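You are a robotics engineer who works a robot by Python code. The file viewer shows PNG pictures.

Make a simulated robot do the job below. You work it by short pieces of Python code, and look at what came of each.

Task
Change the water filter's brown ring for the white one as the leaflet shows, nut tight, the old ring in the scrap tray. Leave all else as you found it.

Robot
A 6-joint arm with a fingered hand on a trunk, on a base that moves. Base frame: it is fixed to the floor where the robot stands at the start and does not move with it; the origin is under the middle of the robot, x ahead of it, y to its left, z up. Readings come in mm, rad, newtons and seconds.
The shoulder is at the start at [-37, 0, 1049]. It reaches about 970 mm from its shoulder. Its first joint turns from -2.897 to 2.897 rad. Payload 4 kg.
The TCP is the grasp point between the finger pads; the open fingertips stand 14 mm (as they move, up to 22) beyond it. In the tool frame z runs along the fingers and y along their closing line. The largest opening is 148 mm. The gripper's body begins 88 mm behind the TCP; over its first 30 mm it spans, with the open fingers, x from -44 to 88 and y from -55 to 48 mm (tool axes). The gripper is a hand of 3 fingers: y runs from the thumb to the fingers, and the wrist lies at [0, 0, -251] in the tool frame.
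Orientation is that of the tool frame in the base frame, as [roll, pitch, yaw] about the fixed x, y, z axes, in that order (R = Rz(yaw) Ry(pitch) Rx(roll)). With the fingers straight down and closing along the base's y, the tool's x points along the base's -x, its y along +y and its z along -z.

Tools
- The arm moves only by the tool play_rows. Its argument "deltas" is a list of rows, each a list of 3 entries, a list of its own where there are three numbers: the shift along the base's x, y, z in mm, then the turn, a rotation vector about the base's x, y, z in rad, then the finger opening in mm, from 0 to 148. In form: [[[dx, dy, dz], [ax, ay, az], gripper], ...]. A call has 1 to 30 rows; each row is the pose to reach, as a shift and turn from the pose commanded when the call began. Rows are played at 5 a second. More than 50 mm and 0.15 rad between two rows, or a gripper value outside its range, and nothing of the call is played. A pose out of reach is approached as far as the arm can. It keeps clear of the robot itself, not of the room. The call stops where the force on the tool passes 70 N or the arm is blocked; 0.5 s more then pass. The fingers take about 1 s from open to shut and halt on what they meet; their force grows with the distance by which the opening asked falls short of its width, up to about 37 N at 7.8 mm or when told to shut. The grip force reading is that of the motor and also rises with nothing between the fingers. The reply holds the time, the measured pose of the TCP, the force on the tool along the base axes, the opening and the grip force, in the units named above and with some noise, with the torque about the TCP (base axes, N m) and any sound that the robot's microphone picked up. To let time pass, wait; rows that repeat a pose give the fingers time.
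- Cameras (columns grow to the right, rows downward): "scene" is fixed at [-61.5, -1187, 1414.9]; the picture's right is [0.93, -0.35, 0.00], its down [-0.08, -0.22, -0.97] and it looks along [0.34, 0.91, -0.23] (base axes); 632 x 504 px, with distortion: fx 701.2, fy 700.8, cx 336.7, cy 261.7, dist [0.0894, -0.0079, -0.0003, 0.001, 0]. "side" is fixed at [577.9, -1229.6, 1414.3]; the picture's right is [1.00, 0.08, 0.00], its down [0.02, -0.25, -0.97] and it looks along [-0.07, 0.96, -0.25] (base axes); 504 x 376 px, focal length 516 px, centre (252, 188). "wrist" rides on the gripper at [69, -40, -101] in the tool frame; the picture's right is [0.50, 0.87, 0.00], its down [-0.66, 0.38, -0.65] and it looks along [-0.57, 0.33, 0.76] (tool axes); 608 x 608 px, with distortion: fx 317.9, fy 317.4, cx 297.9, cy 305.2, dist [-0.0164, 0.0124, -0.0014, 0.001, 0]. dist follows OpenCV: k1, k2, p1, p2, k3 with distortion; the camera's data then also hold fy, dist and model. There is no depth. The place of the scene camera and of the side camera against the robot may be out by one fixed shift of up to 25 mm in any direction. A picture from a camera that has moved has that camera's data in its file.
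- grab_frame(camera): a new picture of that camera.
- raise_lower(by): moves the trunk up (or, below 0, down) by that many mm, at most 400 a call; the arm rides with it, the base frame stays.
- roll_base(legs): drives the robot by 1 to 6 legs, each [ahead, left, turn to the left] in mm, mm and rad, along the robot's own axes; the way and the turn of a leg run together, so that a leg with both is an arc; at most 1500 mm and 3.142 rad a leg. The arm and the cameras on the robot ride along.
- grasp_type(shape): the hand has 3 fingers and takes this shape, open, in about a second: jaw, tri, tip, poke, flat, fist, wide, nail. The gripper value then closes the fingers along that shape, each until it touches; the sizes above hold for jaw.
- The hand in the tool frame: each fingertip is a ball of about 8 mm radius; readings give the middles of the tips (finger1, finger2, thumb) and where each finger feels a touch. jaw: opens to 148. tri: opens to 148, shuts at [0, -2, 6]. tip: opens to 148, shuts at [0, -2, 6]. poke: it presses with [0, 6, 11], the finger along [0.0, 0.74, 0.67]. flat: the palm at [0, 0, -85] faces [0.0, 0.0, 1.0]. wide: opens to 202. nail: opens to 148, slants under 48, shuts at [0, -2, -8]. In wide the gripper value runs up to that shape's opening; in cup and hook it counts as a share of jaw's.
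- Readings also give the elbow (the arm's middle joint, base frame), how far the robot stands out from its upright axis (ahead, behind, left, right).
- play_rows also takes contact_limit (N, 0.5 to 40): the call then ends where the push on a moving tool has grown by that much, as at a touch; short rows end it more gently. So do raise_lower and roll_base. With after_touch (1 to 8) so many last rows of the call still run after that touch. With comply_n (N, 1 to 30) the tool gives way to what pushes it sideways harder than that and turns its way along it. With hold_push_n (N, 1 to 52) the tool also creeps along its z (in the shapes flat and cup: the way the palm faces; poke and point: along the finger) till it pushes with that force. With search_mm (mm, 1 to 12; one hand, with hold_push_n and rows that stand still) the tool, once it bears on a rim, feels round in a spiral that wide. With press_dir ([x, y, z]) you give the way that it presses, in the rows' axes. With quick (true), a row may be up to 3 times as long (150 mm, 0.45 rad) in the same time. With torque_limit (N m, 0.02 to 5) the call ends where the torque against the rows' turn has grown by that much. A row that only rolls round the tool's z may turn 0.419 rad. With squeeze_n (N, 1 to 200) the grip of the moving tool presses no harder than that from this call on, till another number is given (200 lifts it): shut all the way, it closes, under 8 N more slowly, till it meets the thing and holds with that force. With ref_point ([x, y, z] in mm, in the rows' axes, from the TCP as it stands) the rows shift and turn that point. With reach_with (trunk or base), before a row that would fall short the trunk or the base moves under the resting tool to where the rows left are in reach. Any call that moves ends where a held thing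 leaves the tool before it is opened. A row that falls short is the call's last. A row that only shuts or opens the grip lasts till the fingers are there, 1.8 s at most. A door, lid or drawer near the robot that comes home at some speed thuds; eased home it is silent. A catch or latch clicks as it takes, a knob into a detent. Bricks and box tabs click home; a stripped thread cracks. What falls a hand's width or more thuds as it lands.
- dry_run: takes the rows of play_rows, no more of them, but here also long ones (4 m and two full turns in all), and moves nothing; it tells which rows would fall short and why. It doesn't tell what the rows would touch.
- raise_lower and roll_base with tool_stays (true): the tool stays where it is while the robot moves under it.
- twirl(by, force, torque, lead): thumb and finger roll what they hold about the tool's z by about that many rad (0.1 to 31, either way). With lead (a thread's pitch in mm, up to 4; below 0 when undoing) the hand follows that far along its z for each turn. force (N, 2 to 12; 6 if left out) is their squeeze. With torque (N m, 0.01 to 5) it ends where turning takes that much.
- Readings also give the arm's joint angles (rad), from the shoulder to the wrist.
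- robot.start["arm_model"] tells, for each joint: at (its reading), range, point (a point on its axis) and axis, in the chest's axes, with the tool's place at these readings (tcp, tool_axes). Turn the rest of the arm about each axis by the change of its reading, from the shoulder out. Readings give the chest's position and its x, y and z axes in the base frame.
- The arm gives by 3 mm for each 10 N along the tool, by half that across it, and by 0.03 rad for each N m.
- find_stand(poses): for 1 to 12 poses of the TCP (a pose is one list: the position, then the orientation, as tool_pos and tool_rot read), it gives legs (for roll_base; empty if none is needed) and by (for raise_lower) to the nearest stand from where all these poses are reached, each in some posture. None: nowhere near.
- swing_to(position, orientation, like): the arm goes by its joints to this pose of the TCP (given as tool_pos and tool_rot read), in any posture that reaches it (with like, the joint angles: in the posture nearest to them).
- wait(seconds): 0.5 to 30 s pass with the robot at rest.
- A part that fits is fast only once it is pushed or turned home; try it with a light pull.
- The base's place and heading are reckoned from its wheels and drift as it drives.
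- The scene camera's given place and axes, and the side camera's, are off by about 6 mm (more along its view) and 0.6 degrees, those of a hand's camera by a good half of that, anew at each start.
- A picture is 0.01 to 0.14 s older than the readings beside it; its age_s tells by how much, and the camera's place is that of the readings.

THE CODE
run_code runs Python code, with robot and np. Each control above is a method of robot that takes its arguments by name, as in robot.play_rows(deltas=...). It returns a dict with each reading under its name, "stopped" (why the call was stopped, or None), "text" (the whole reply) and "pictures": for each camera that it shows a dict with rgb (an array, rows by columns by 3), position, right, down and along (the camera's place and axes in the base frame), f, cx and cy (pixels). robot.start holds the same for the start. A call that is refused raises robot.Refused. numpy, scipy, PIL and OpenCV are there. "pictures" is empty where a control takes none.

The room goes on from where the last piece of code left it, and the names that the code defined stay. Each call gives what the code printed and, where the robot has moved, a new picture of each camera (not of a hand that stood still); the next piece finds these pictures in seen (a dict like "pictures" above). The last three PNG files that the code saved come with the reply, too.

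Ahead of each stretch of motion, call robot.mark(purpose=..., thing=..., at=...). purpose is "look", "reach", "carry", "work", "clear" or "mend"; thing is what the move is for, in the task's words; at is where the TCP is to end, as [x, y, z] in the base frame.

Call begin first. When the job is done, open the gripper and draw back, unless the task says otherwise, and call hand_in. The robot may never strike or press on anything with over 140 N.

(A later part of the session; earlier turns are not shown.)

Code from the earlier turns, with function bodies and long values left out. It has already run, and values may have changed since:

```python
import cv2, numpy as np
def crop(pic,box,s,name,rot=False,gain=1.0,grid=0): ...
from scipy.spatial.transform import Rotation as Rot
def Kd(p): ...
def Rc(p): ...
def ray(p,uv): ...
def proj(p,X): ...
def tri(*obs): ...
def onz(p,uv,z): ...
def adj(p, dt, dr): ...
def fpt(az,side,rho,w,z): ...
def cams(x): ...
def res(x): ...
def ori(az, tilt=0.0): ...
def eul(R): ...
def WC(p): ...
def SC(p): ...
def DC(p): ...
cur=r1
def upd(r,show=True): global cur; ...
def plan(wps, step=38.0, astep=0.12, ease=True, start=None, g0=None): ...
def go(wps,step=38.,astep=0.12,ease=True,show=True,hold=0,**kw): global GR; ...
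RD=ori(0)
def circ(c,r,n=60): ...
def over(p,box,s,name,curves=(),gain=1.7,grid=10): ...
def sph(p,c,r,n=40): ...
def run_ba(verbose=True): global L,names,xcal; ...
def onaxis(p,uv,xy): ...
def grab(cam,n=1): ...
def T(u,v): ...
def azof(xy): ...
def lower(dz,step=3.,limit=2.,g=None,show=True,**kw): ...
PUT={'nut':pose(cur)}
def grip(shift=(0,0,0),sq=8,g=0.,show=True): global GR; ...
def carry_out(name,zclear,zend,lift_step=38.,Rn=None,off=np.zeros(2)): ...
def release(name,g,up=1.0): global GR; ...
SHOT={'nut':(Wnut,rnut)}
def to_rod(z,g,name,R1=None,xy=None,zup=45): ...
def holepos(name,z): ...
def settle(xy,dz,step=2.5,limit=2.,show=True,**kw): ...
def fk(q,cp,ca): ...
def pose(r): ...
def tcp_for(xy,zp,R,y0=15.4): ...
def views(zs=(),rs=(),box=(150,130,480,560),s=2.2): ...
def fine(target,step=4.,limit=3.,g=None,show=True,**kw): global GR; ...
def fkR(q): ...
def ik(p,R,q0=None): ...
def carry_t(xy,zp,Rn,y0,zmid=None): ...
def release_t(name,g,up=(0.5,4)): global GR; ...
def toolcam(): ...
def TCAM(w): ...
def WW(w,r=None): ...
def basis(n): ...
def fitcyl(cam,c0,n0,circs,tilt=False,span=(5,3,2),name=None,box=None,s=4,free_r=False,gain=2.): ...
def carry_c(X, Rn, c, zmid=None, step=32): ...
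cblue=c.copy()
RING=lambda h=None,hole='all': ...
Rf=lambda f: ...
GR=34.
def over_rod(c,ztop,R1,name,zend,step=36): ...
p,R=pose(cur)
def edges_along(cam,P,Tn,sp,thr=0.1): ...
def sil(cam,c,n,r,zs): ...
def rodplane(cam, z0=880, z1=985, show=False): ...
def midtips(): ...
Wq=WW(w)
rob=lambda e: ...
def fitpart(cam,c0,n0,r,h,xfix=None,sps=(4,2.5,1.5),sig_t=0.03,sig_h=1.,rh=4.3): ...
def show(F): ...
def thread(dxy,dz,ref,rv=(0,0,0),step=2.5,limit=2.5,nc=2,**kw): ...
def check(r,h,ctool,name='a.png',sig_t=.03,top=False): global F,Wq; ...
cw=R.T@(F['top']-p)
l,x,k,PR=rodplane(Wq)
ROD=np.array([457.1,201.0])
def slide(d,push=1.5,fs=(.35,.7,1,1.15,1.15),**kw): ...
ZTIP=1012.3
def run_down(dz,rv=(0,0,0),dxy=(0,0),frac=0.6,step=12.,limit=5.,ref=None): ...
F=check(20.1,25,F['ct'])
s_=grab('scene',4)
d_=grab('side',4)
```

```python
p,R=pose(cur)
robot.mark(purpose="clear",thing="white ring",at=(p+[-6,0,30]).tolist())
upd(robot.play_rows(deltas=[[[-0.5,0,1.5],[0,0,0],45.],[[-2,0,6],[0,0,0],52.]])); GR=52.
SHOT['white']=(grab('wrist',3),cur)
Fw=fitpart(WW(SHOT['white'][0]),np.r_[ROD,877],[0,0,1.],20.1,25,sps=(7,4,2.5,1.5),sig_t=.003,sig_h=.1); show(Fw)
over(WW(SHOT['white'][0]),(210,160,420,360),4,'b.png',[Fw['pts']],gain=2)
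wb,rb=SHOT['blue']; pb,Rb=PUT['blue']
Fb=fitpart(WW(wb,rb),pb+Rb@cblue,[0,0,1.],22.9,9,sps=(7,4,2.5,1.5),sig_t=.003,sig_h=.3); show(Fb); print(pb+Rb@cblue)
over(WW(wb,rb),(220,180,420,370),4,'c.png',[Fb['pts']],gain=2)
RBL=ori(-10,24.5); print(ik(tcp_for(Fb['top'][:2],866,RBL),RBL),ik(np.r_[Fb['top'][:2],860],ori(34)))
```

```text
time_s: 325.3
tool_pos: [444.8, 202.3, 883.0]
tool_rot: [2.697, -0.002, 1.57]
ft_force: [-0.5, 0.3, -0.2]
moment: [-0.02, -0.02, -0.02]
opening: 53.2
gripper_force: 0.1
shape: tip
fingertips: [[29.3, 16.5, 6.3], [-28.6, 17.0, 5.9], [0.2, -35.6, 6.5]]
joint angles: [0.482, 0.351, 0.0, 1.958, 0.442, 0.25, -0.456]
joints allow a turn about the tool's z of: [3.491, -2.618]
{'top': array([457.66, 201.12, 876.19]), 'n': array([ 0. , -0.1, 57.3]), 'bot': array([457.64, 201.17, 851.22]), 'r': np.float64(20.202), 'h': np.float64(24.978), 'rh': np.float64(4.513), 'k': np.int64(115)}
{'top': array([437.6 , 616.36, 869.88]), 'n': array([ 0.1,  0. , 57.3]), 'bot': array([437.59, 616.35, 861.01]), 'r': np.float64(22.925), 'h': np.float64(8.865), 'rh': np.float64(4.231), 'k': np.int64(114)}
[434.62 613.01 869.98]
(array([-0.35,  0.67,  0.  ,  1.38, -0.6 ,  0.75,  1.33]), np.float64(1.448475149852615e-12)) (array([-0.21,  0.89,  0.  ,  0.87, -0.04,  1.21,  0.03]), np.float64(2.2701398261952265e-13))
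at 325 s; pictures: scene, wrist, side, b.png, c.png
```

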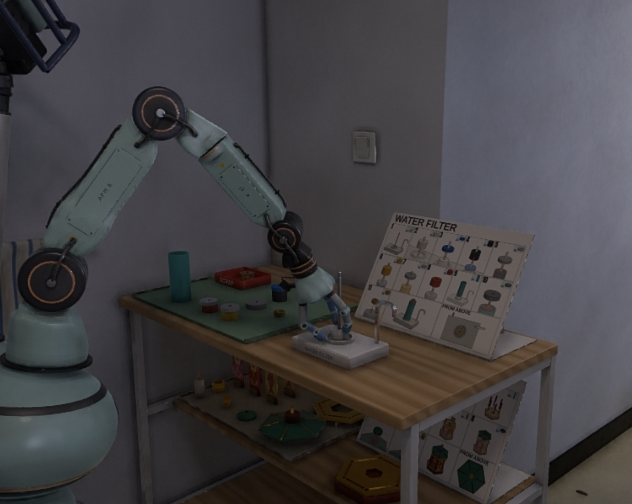

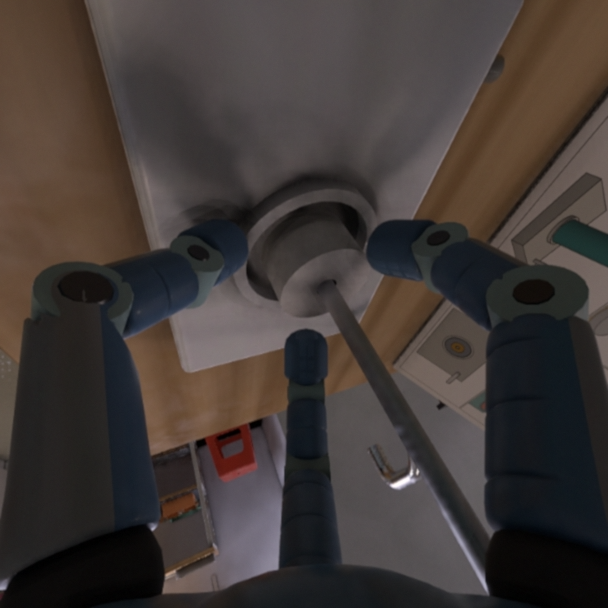

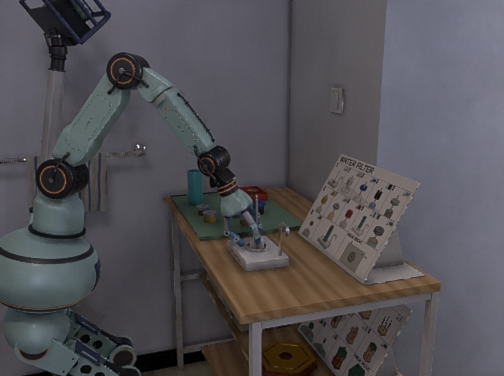

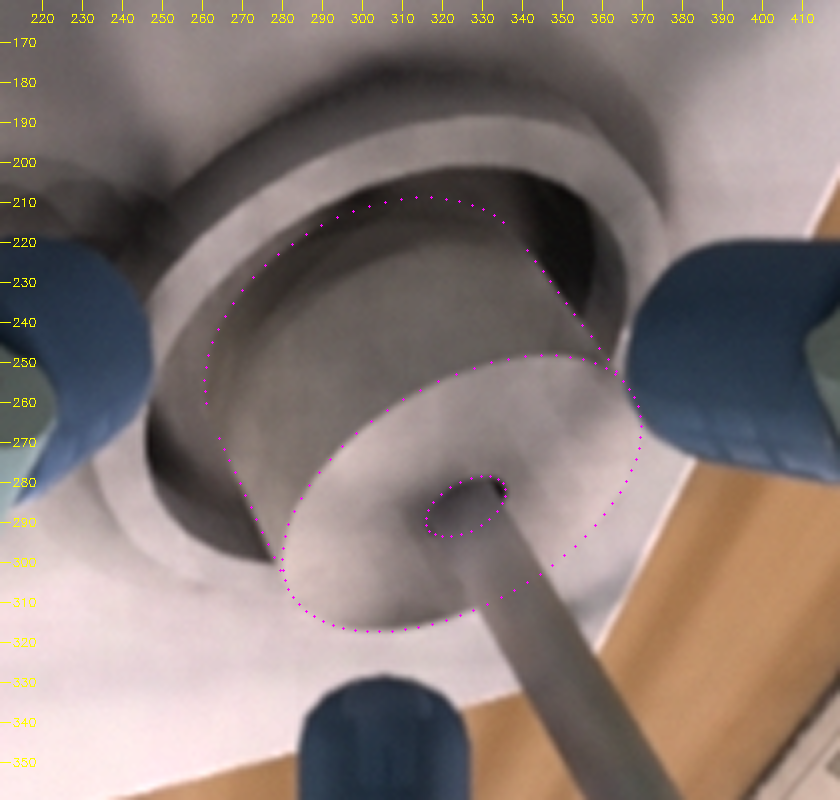

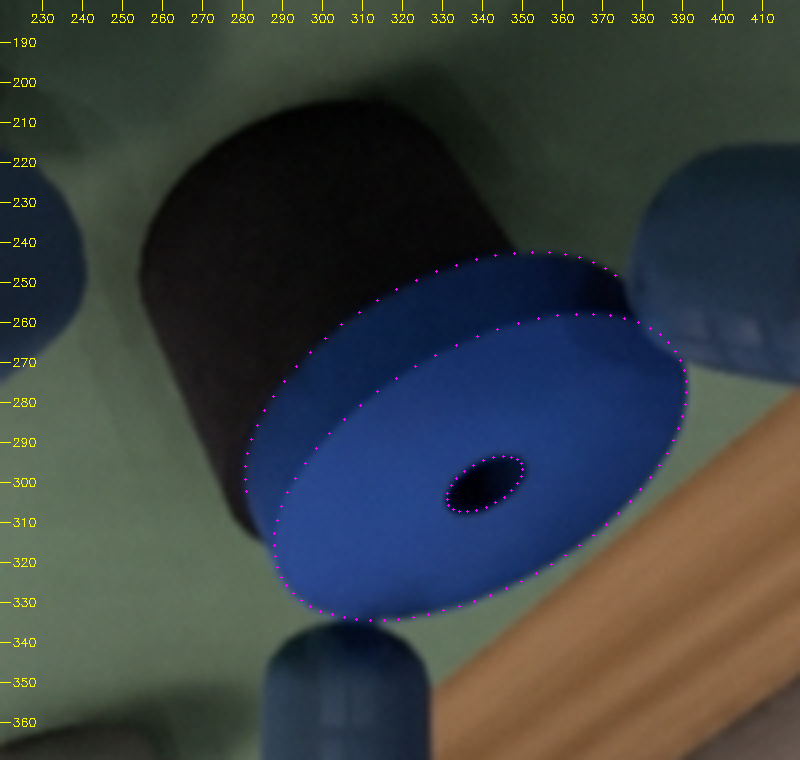

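```python
p,R=pose(cur)
t=tcp_for(Fb['top'][:2],865.6,RBL,15.8)
robot.mark(purpose="reach",thing="blue disc",at=t.tolist())
rv=Rot.from_matrix(RBL@R.T).as_rotvec(); Rf=lambda f:Rot.from_rotvec(f*rv).as_matrix()@R
go([(p+[-14,0,16],R,54),(p+[-38,4,42],R,56),(p+[-45,70,60],Rf(.2),58),([t[0]-10,t[1]-70,925],Rf(.85),62),(t+[-2,-3,34],RBL,62),(t+[0,0,13],RBL,62)])
w=grab('wrist',3); p,R=pose(cur)
Fb=fitpart(WW(w),Fb['top'],[0,0,1.],22.9,9,sps=(7,4,2.5,1.5),sig_t=.003,sig_h=.3); show(Fb)
over(WW(w),(120,130,420,370),3,'a.png',[Fb['pts']],gain=2)
```

```text
time_s: 328.6
tool_pos: [421.9, 618.4, 880.2]
tool_rot: [2.71, 0.001, 1.395]
ft_force: [-0.1, -0.3, -1.3]
moment: [0.01, -0.01, -0.02]
opening: 62.7
gripper_force: 0.0
shape: tip
fingertips: [[32.1, 18.3, 5.6], [-33.8, 20.5, 5.6], [-0.1, -38.7, 6.1]]
joint angles: [-0.353, 0.649, 0.0, 1.37, -0.599, 0.773, 1.319]
joints allow a turn about the tool's z of: [1.571, -4.189]
{'top': array([437.16, 617.33, 871.18]), 'n': array([ 0. , -0.1, 57.3]), 'bot': array([437.16, 617.34, 862.37]), 'r': np.float64(22.934), 'h': np.float64(8.812), 'rh': np.float64(4.242), 'k': np.int64(118)}
at 329 s; pictures: scene, wrist, side, a.png
```

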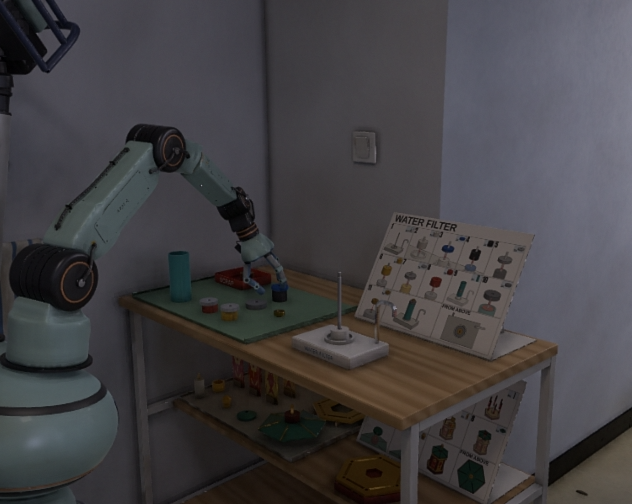

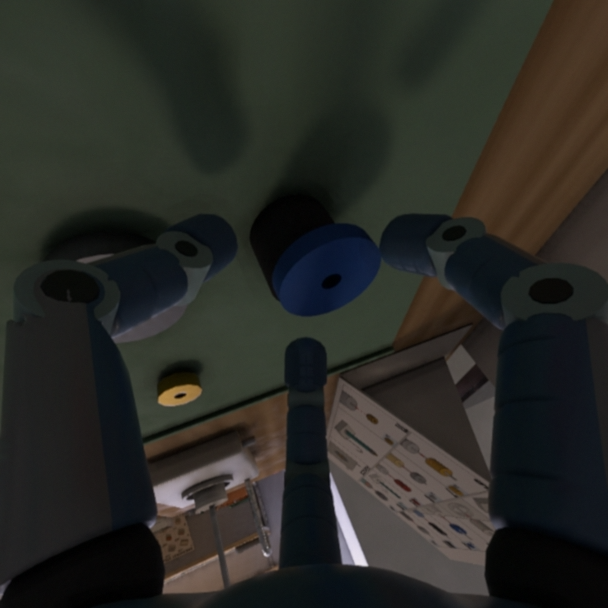

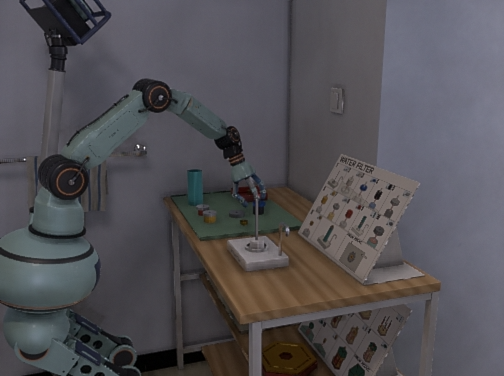

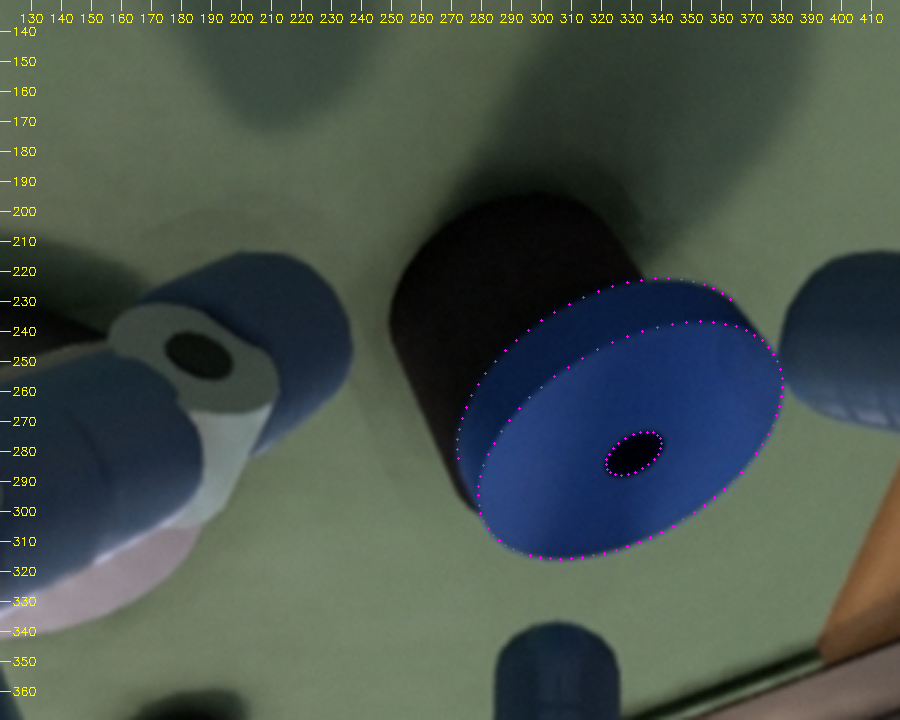

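```python
t=tcp_for(Fb['top'][:2],867.2,R,16.3); d=t-p; print(d)
rows=[[(d*f).tolist(),[0,0,0],g] for f,g in((.45,62.),(.85,60.),(1,58.))]
upd(robot.play_rows(deltas=rows,contact_limit=6)); GR=58.
w=grab('wrist',2); p,R=pose(cur)
F=fitpart(WW(w),Fb['top'],[0,0,1.],22.9,9,sps=(7,4,2.5,1.5),sig_t=.003,sig_h=.3); show(F)
print('top above the pinch point',F['top']-(p+R@[0,16.5,6]))
```

```text
[ -1.82   1.74 -14.32]
time_s: 329.7
tool_pos: [418.3, 622.1, 863.7]
tool_rot: [2.708, -0.001, 1.395]
ft_force: [0.1, -0.4, 0.5]
moment: [0.04, -0.02, 0.01]
opening: 57.8
gripper_force: 0.0
shape: tip
fingertips: [[32.1, 17.9, 5.9], [-31.7, 18.9, 6.0], [0.3, -36.9, 6.0]]
joint angles: [-0.358, 0.67, 0.0, 1.381, -0.62, 0.749, 1.351]
joints allow a turn about the tool's z of: [1.571, -4.363]
{'top': array([436.24, 617.14, 870.07]), 'n': array([ 0.1, -0.1, 57.3]), 'bot': array([436.23, 617.15, 861.33]), 'r': np.float64(22.946), 'h': np.float64(8.742), 'rh': np.float64(4.213), 'k': np.int64(118)}
top above the pinch point [ 0.49 -1.36  4.52]
at 330 s; pictures: scene, wrist, side
```

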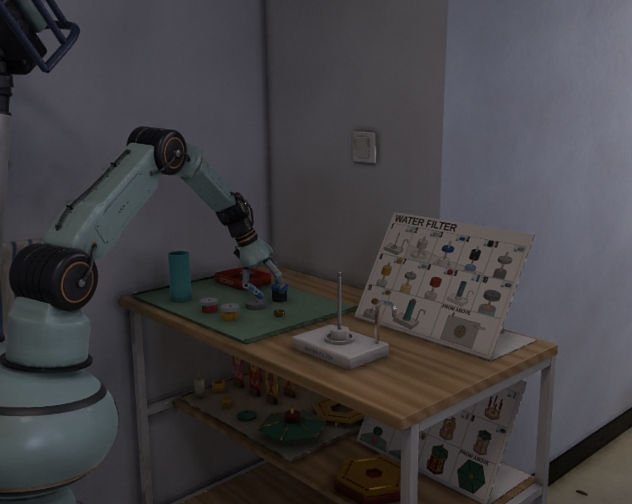

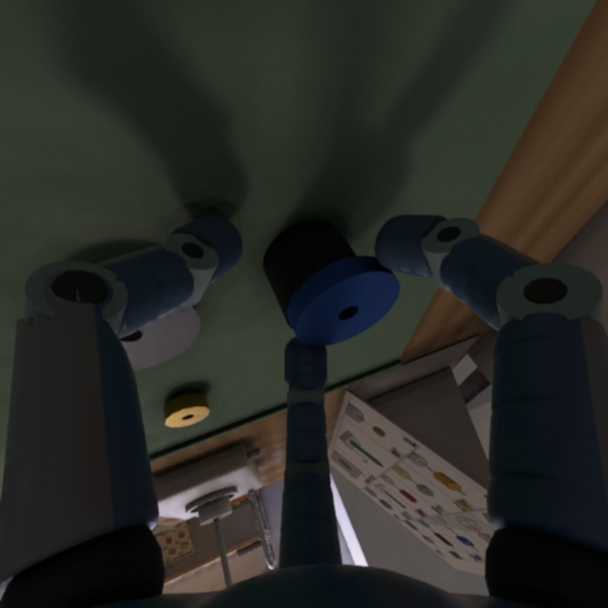

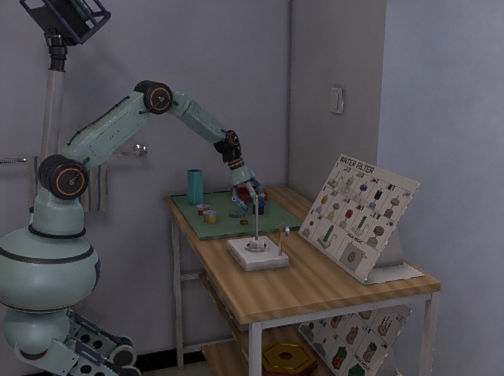

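```python
upd(robot.play_rows(deltas=[[[0,-0.6,0.8],[0,0,0],39.]],squeeze_n=7)); GR=39.
F=check(22.9,8.8,np.array([0,14.5,1.5]))
p,R=pose(cur); print(F['ct'],F['top']-midtips()[0])
```

```text
time_s: 334.9
tool_pos: [419.0, 620.7, 864.6]
tool_rot: [2.708, -0.001, 1.395]
ft_force: [1.1, -0.2, 3.4]
moment: [-0.02, -0.03, -0.02]
opening: 45.1
gripper_force: 6.9
shape: tip
fingertips: [[29.9, 15.5, 6.0], [-28.7, 12.9, 6.3], [0.3, -23.5, 3.8]]
touch: [[24.0, 15.0, 6.2], [-23.5, 12.0, 6.0], -]
joint angles: [-0.358, 0.668, 0.0, 1.381, -0.62, 0.749, 1.351]
joints allow a turn about the tool's z of: [1.571, -4.363]
{'top': array([433.98, 619.07, 870.5 ]), 'n': array([-0.1, -0.3, 57.3]), 'bot': array([433.99, 619.12, 861.7 ]), 'r': np.float64(22.962), 'h': np.float64(8.794), 'rh': np.float64(4.231), 'k': np.int64(111)}
[ 0.69 15.91  1.54] [-0.37  0.15  4.9 ]
at 336 s; pictures: scene, wrist, side, a.png
```

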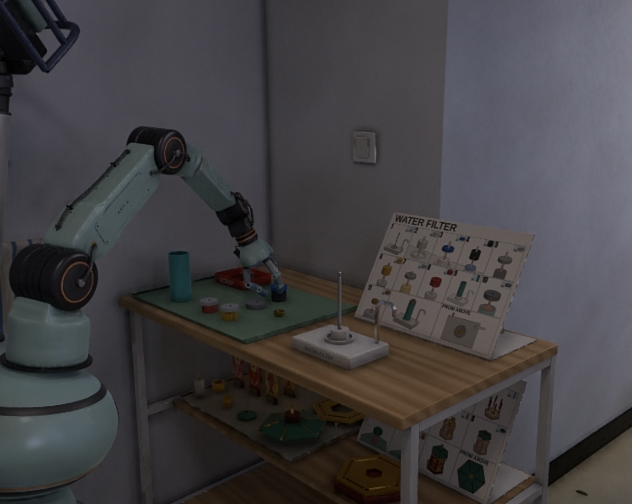

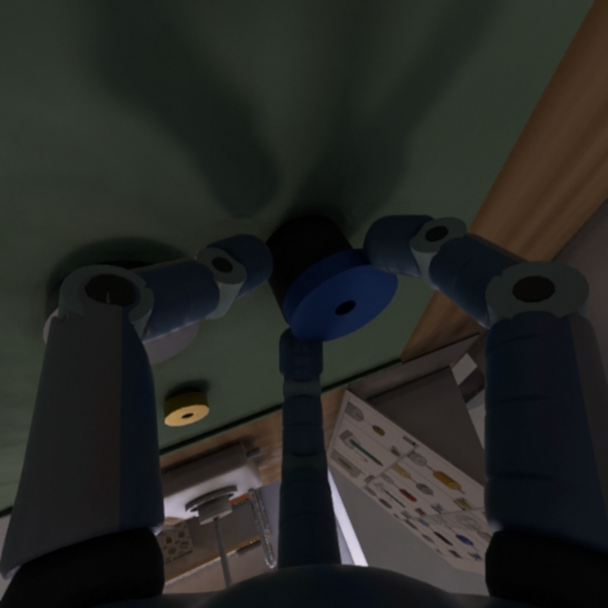

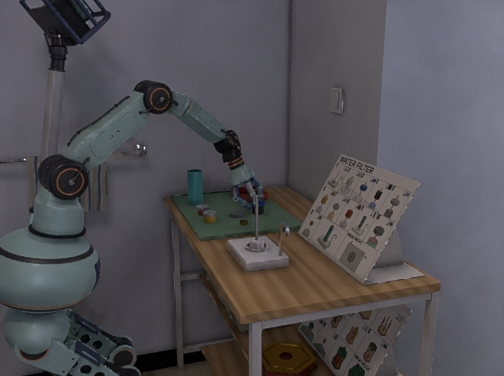

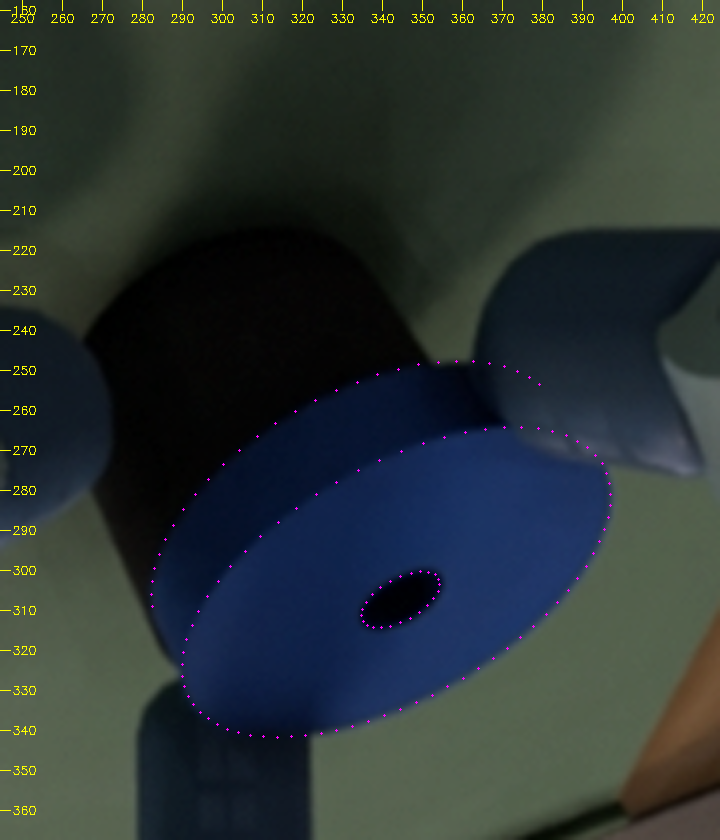

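```python
RB0=ori(0,24.5); ct=np.array([0,14.2,1.2])
over_rod(ct,ZTIP+9+7,RB0,'blue disc',882,step=34)
def offset():
    l,x,k,PR=rodplane(Wq); d=F['bot'][:2]-ROD; a=np.array([l[1],-l[0]])
    side=d@l[:2]-x[0]; al=d@a
    print('rod seen',x,k,'part off: sideways %.2f along %.2f'%(side,al),'gap %.1f'%(F['bot'][2]-ZTIP)); return -(side*l[:2]+al*a)
F=check(22.9,8.8,ct); corr=offset(); print(corr)
s_=grab('scene',10); d_=grab('side',10)
crop(s_,(318,245,360,290),20,'b.png',gain=1.8,grid=5);crop(d_,(240,172,274,208),24,'c.png',gain=1.6,grid=5)
```

```text
time_s: 339.2
tool_pos: [445.1, 200.3, 1026.0]
tool_rot: [2.716, 0.0, 1.567]
ft_force: [0.2, 0.8, 0.1]
moment: [0.0, 0.01, 0.05]
opening: 44.8
gripper_force: 6.9
shape: tip
fingertips: [[30.4, 13.4, 5.8], [-27.4, 10.7, 4.9], [0.3, -23.5, 3.8]]
touch: [[25.8, 14.6, 5.9], [-21.1, 11.5, 4.6], -]
joint angles: [0.508, 0.145, 0.0, 1.792, 0.201, 0.628, -0.209]
joints allow a turn about the tool's z of: [3.142, -2.793]
{'top': array([ 459.18,  201.91, 1030.26]), 'n': array([ 3.2, -0.6, 57.2]), 'bot': array([ 458.71,  201.99, 1021.97]), 'r': np.float64(22.889), 'h': np.float64(8.311), 'rh': np.float64(4.125), 'k': np.int64(111)}
rod seen [-0.3   0.    3.65] 73 part off: sideways 2.04 along 0.73 gap 9.7
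[-1.78 -1.24]
at 339 s; pictures: scene, wrist, side, a.png, b.png, c.png
```

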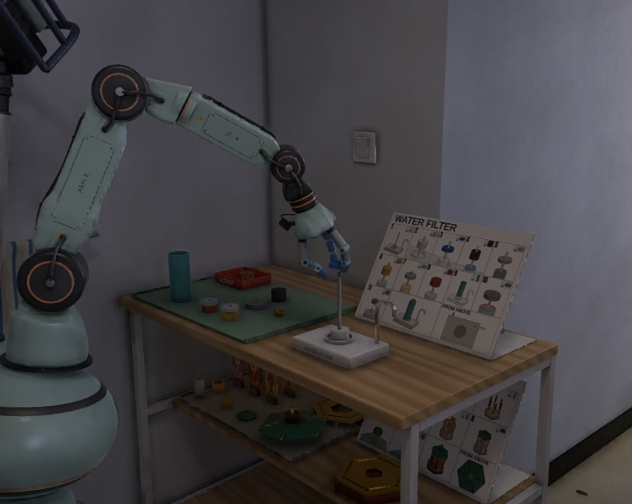

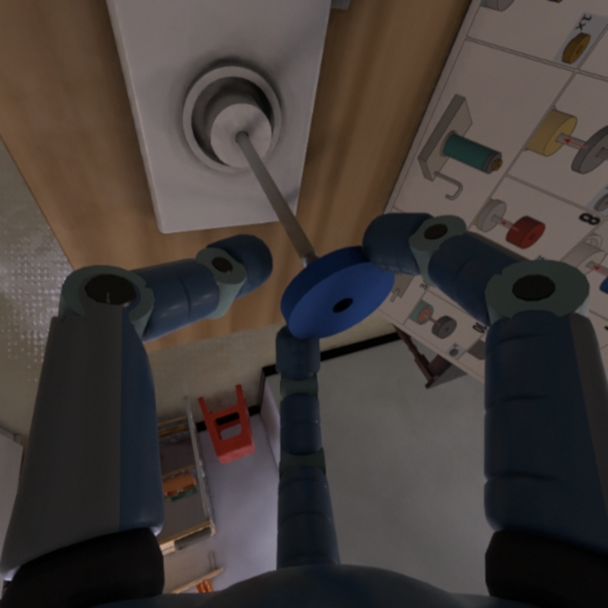

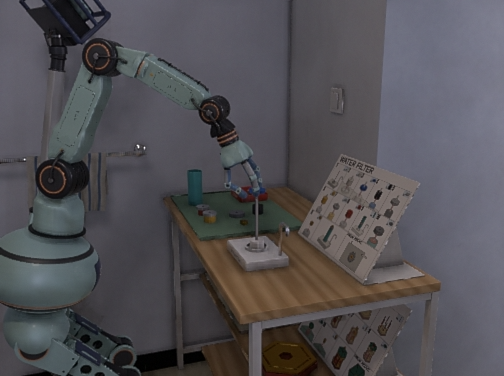

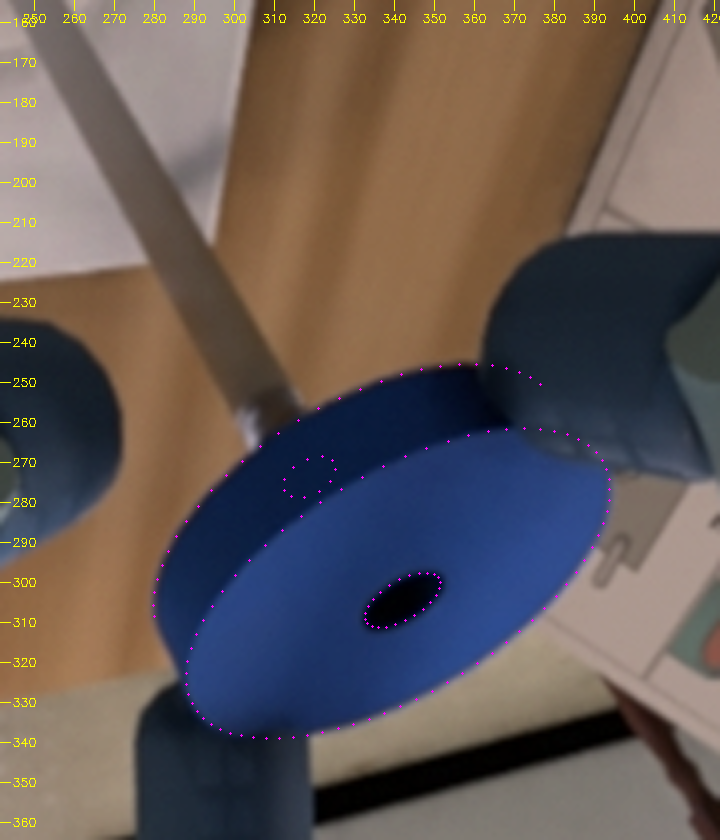

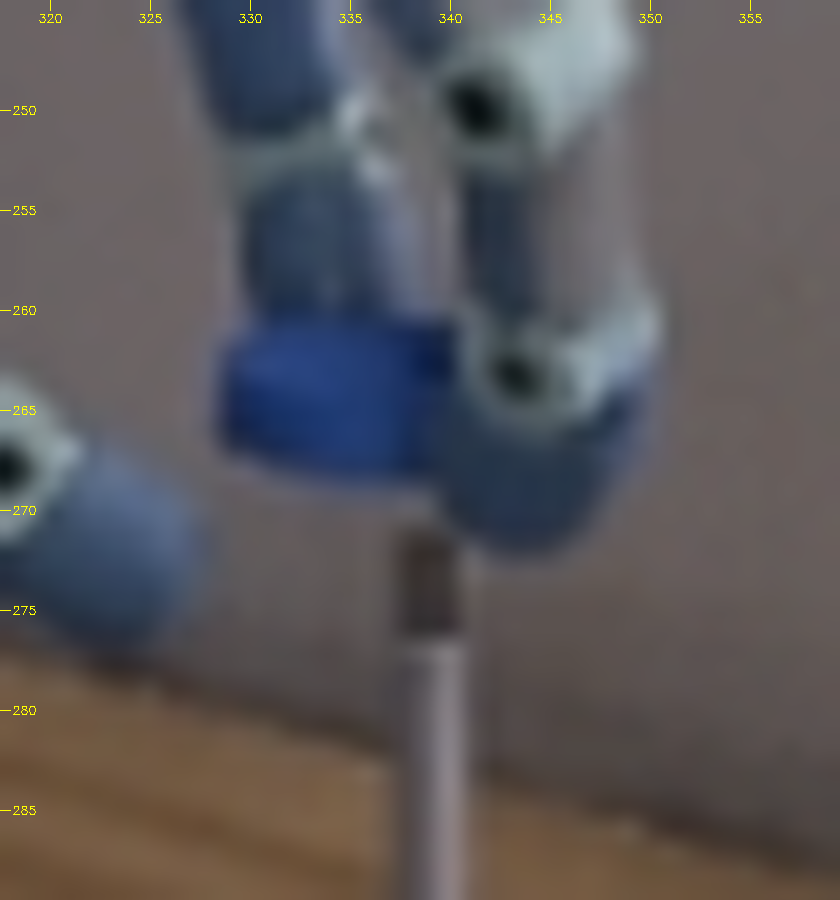

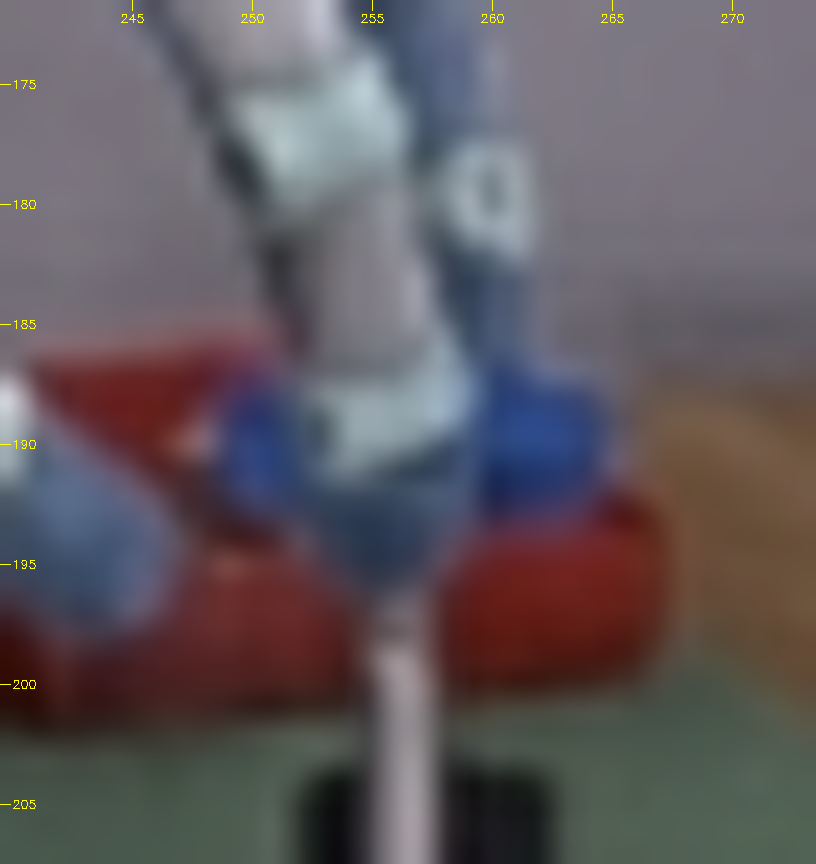

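```python
thread((-1.3,-1.4),18,F['bot'],rv=(0,-0.035,0),limit=2.)
F=check(22.9,8.6,F['ct']); corr=offset(); print(corr)
```

```text
time_s: 341.3
tool_pos: [443.7, 200.0, 1005.0]
tool_rot: [2.682, -0.001, 1.567]
ft_force: [0.4, 0.2, 0.2]
moment: [0.01, 0.0, -0.01]
opening: 44.8
gripper_force: 7.6
shape: tip
fingertips: [[30.4, 13.4, 5.8], [-27.4, 10.7, 4.9], [0.3, -23.5, 3.8]]
touch: [[25.6, 13.2, 5.9], [-21.1, 10.6, 4.0], -]
joint angles: [0.51, 0.15, 0.0, 1.864, 0.243, 0.524, -0.255]
joints allow a turn about the tool's z of: [3.142, -2.618]
{'top': array([ 456.55,  200.81, 1009.48]), 'n': array([ 1.4, -0.6, 57.3]), 'bot': array([ 456.34,  200.89, 1001.22]), 'r': np.float64(22.929), 'h': np.float64(8.265), 'rh': np.float64(4.111), 'k': np.int64(92)}
rod seen [-0.34  0.    3.7 ] 72 part off: sideways -0.17 along -0.57 gap -11.1
[ 0.57 -0.18]
at 341 s; pictures: scene, wrist, side, a.png
```

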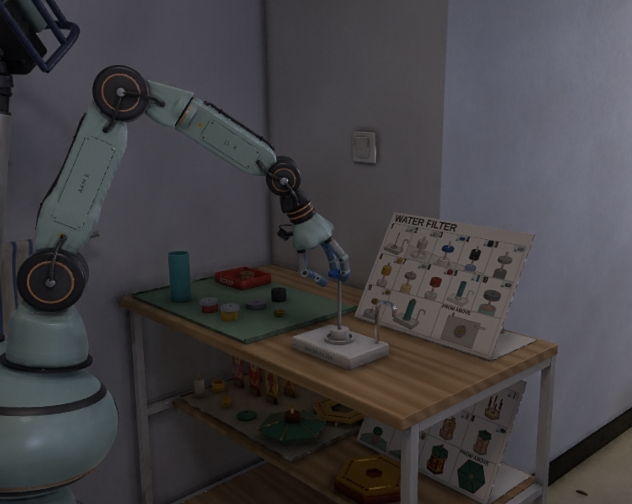

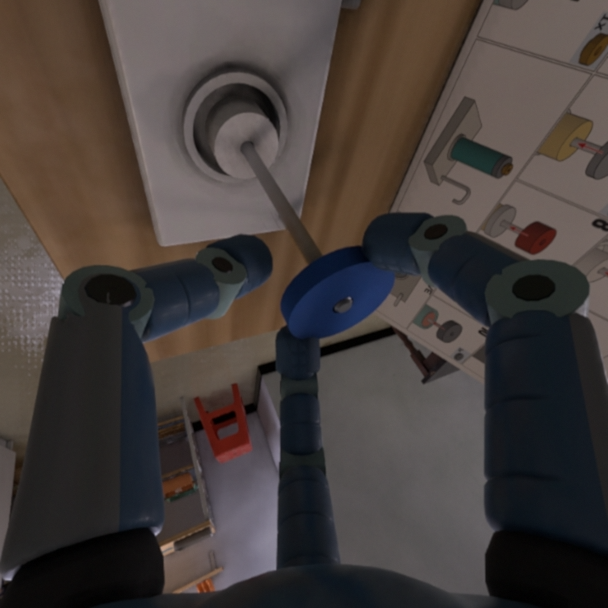

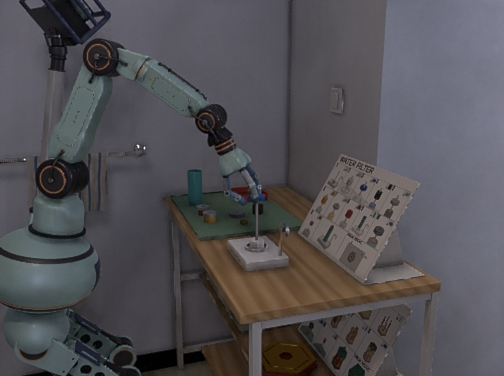

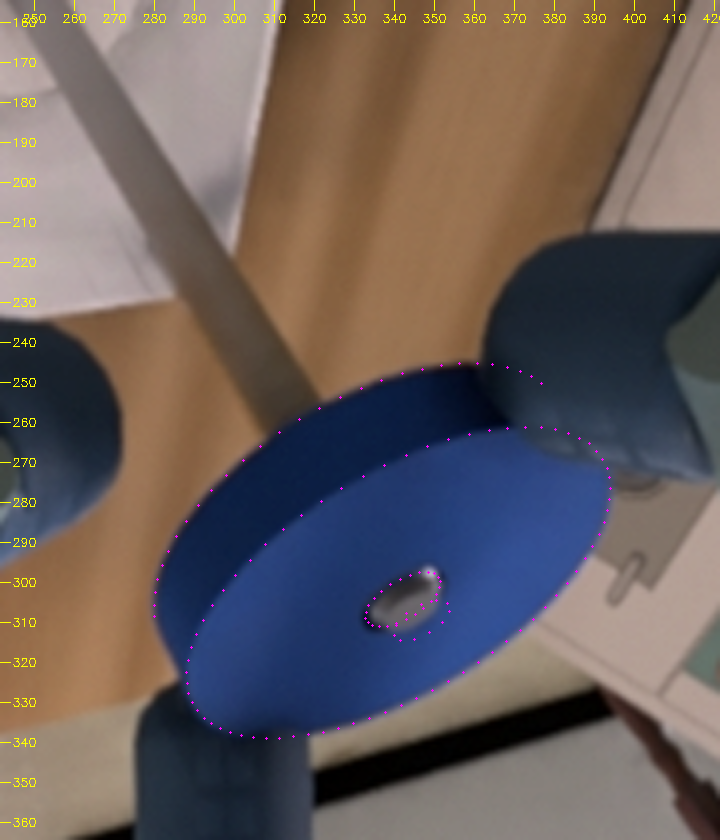

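```python
robot.mark(purpose="work",thing="blue disc",at=[444,200,881])
run_down(123.5,dxy=(0.3,-0.2),limit=4)
F=check(22.9,8.6,F['ct'])
```

```text
time_s: 346.6
tool_pos: [442.9, 198.4, 881.5]
tool_rot: [2.682, -0.001, 1.566]
ft_force: [-0.2, 0.2, 0.0]
moment: [-0.01, -0.01, 0.0]
opening: 44.9
gripper_force: 6.6
shape: tip
fingertips: [[30.5, 13.3, 5.4], [-26.2, 10.8, 4.7], [0.3, -23.5, 3.8]]
touch: [[24.6, 14.5, 6.1], [-21.0, 10.2, 4.8], -]
joint angles: [0.487, 0.349, 0.0, 1.979, 0.515, 0.22, -0.527]
joints allow a turn about the tool's z of: [3.491, -2.443]
{'top': array([456.13, 200.29, 886.67]), 'n': array([ 0.7, -0.9, 57.3]), 'bot': array([456.04, 200.42, 878.3 ]), 'r': np.float64(22.83), 'h': np.float64(8.376), 'rh': np.float64(4.295), 'k': np.int64(102)}
at 347 s; pictures: scene, wrist, side, a.png
```

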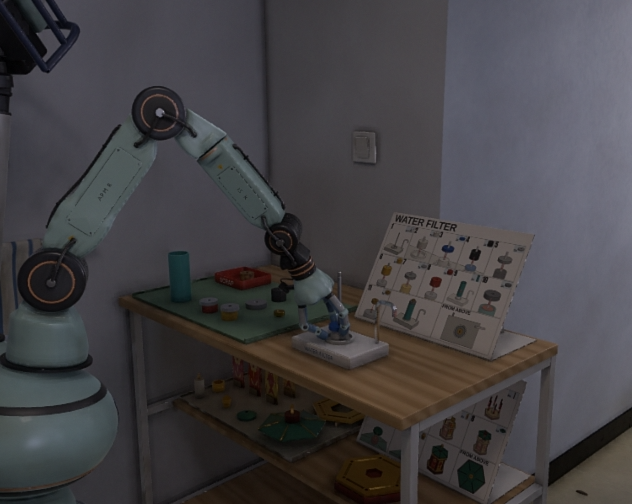

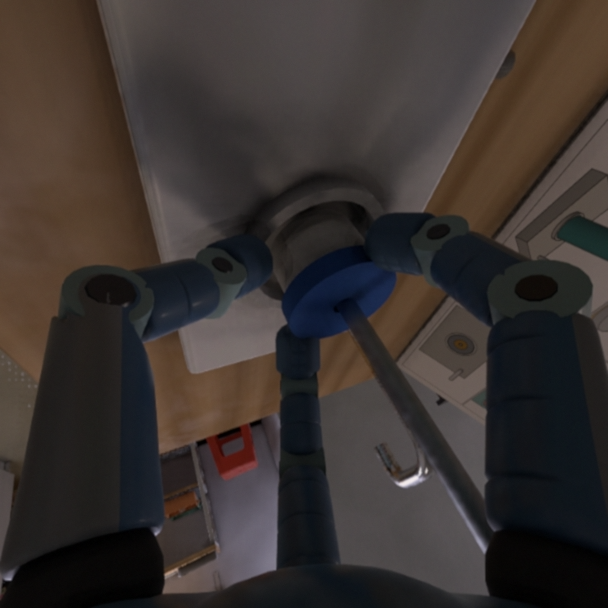

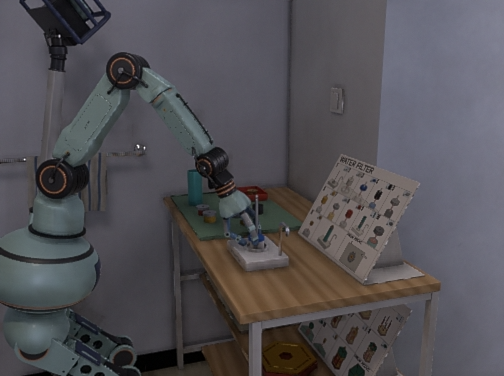

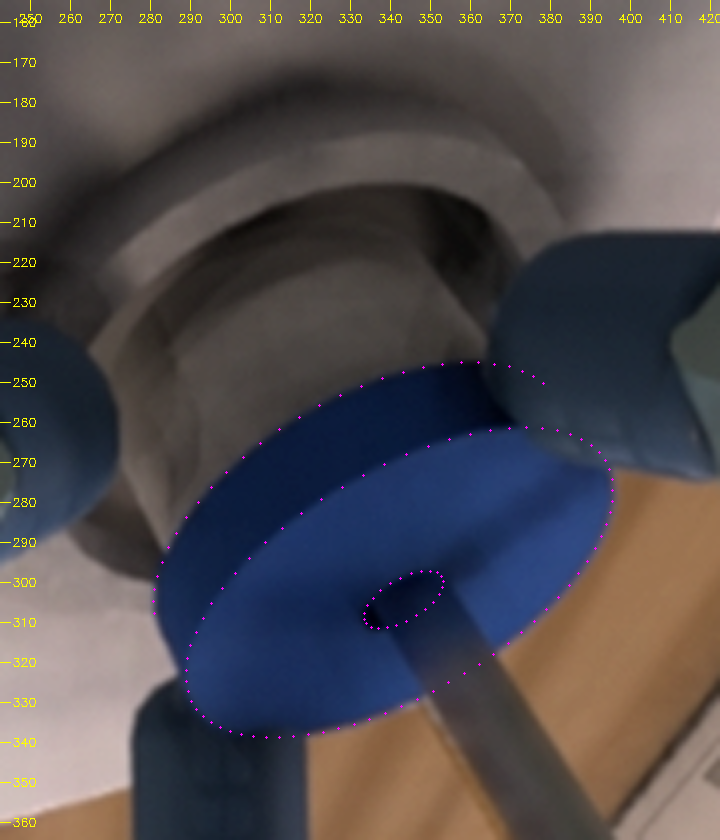

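```python
p,R=pose(cur)
robot.mark(purpose="clear",thing="blue disc",at=(p+[-38,4,42]).tolist())
upd(robot.play_rows(deltas=[[[-0.3,0.5,0.5],[0,0,0],52.],[[-2,1,5],[0,0,0],59.]]),False); GR=59.
w=grab('wrist',2); Fq=fitpart(WW(w),np.r_[ROD,885.3],[0,0,1.],22.9,8.6,sps=(7,4,2.5,1.5),sig_t=.003,sig_h=.1); show(Fq)
p,R=pose(cur); XB=np.array([433.5,612.5]); RK=ori(25)
t=np.r_[XB,864.5]
robot.mark(purpose="reach",thing="black ring",at=t.tolist())
rv=Rot.from_matrix(RK@R.T).as_rotvec(); Rf=lambda f:Rot.from_rotvec(f*rv).as_matrix()@R
go([(p+[-14,0,16],R,59),(p+[-38,4,42],R,59),(p+[-45,75,58],Rf(.1),59),([t[0]-10,t[1]-70,925],Rf(.85),59),(t+[-1,-3,34],RK,59),(t+[0,0,13],RK,59)])
w=grab('wrist',3); p,R=pose(cur)
Fk=fitpart(WW(w),np.r_[XB,861.5],[0,0,1.],19.95,30.7,sps=(10,7,4,2.5,1.5),sig_t=.003,sig_h=.3); show(Fk)
over(WW(w),(200,160,420,370),4,'a.png',[Fk['pts']],gain=2.5)
```

```text
{'top': array([458.13, 200.57, 884.82]), 'n': array([ 0. , -0. , 57.3]), 'bot': array([458.13, 200.58, 876.27]), 'r': np.float64(22.965), 'h': np.float64(8.552), 'rh': np.float64(4.511), 'k': np.int64(112)}
time_s: 351.2
tool_pos: [432.9, 613.5, 876.1]
tool_rot: [3.139, -0.002, 2.005]
ft_force: [-1.2, 0.8, 0.5]
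moment: [-0.01, -0.04, -0.05]
opening: 59.1
gripper_force: 0.0
shape: tip
fingertips: [[33.1, 18.5, 6.1], [-32.9, 18.5, 6.1], [0.2, -37.5, 5.8]]
joint angles: [-0.208, 0.846, 0.0, 0.904, -0.038, 1.211, 0.188]
joints allow a turn about the tool's z of: [2.793, -3.142]
{'top': array([433.31, 614.21, 863.34]), 'n': array([-0. , -0. , 57.3]), 'bot': array([433.33, 614.22, 832.73]), 'r': np.float64(20.008), 'h': np.float64(30.615), 'rh': np.float64(4.303), 'k': np.int64(148)}
at 351 s; pictures: scene, wrist, side, a.png
```

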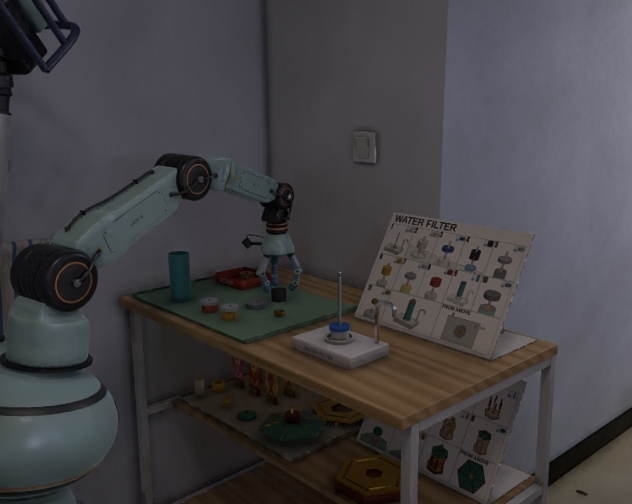

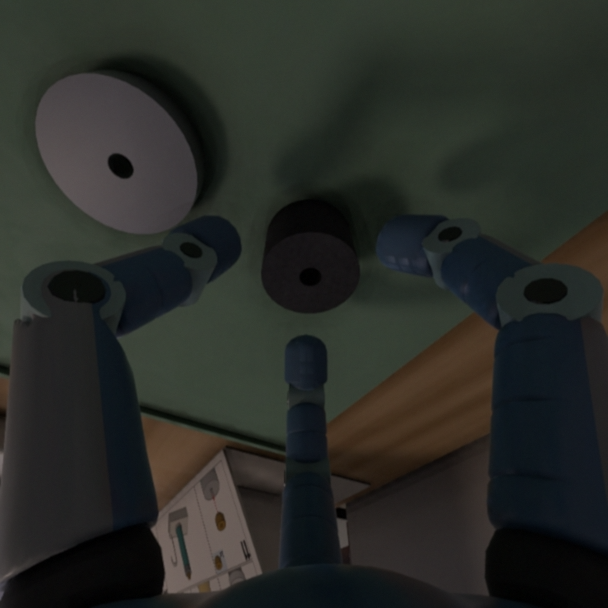

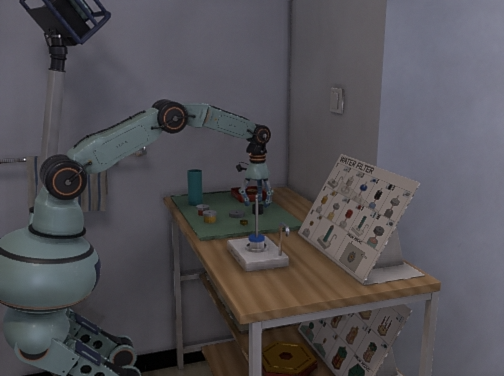

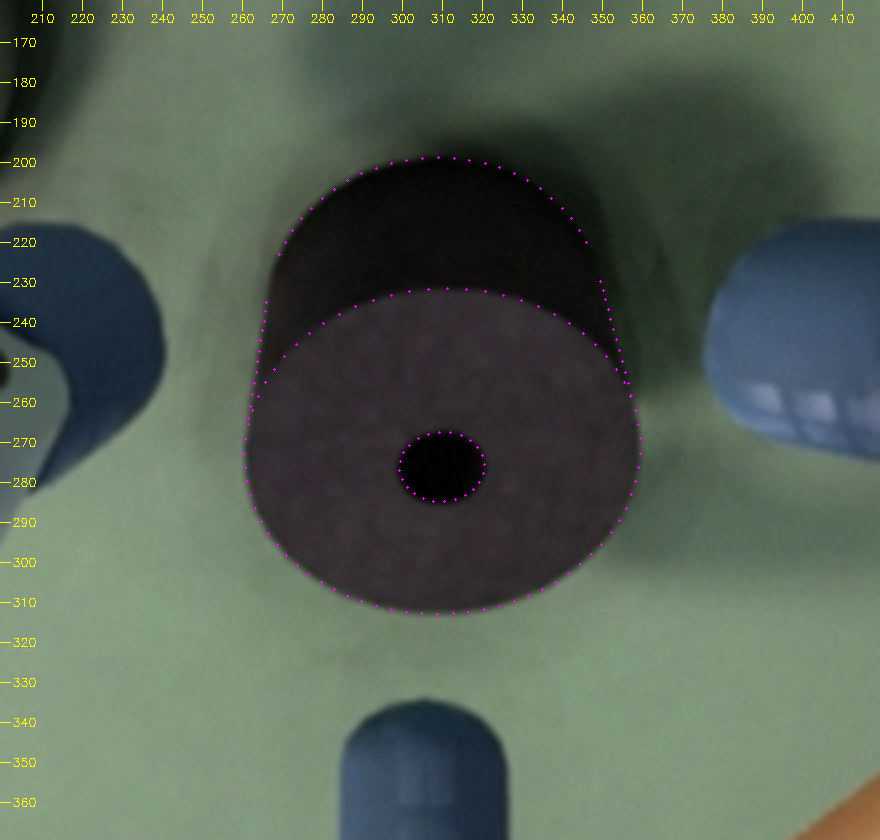

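```python
def centre():
    p,R=pose(cur); t=np.array(cur['fingertips']); A=2*(t[1:,:2]-t[0,:2]); b=(t[1:,:2]**2).sum(1)-(t[0,:2]**2).sum()
    c=np.linalg.solve(A,b)+[0,-2.]; return p+R@np.r_[c,6],R@np.array([-0.866,0.5,0])
def pick(top,depth,pre,sq=7):
    global GR
    p,R=pose(cur); d=np.r_[top[:2],top[2]-depth+6]-p
    rows=[[(d*f).tolist(),[0,0,0],float(g)] for f,g in((.5,GR),(.9,(GR+pre)/2),(1,pre))]+[[d.tolist(),[0,0,0],0.]]
    GR=0.; return upd(robot.play_rows(deltas=rows,squeeze_n=sq))
pick(Fk['top']-[0,0,1],3.5,50)
p,R=pose(cur)
F=check(19.95,30.7,R.T@(np.r_[p[:2],862.3]-p),top=True); print(F['ct'])
ROD=np.array([458.0,201.6]); ZTIP=1011.5
over_rod(F['ct'],ZTIP+30.7+7,RD,'black ring',928)
F=check(19.95,30.7,F['ct'],top=True); corr=offset(); print(corr,F['ct'],pose(cur)[0])
```

```text
time_s: 353.1
tool_pos: [434.7, 615.5, 866.2]
tool_rot: [3.137, -0.002, 2.005]
ft_force: [-0.5, 0.0, 0.7]
moment: [-0.01, 0.0, -0.03]
opening: 37.1
gripper_force: 5.0
shape: tip
fingertips: [[23.2, 12.1, 5.8], [-22.7, 12.5, 5.9], [-0.9, -27.0, 6.3]]
touch: [[18.1, 9.9, 5.8], [-18.1, 9.1, 6.0], [-0.6, -20.5, 5.6]]
joint angles: [-0.206, 0.859, 0.0, 0.909, -0.038, 1.194, 0.187]
joints allow a turn about the tool's z of: [2.793, -3.142]
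{'top': array([432.81, 615.09, 862.91]), 'n': array([-0.2,  0. , 57.3]), 'bot': array([432.92, 615.07, 832.25]), 'r': np.float64(19.878), 'h': np.float64(30.657), 'rh': np.float64(4.27), 'k': np.int64(117)}
[ 1.09 -0.79  2.87]
time_s: 356.6
tool_pos: [461.6, 197.9, 1054.2]
tool_rot: [-3.136, -0.001, 1.578]
ft_force: [0.0, 0.6, -1.0]
moment: [0.01, 0.01, -0.02]
opening: 36.6
gripper_force: 5.0
shape: tip
fingertips: [[22.2, 12.8, 5.0], [-22.2, 13.3, 5.8], [-0.9, -27.0, 6.3]]
touch: [[16.9, 10.1, 9.1], [-18.4, 9.7, 6.9], [-0.9, -20.7, 6.2]]
joint angles: [0.501, 0.435, 0.0, 1.18, 0.087, 1.375, -0.113]
joints allow a turn about the tool's z of: [2.967, -2.793]
{'top': array([ 459.94,  197.97, 1049.85]), 'n': array([ 2.2,  2.3, 57.2]), 'bot': array([ 458.74,  196.75, 1019.29]), 'r': np.float64(19.649), 'h': np.float64(30.606), 'rh': np.float64(4.157), 'k': np.int64(113)}
rod seen [-1.2  -0.01  3.97] 55 part off: sideways -0.81 along 4.48 gap 7.8
[-1.75  4.2 ] [ 0.12 -1.56  4.11] [ 461.52  197.86 1053.96]
at 357 s; pictures: scene, wrist, side, a.png
```

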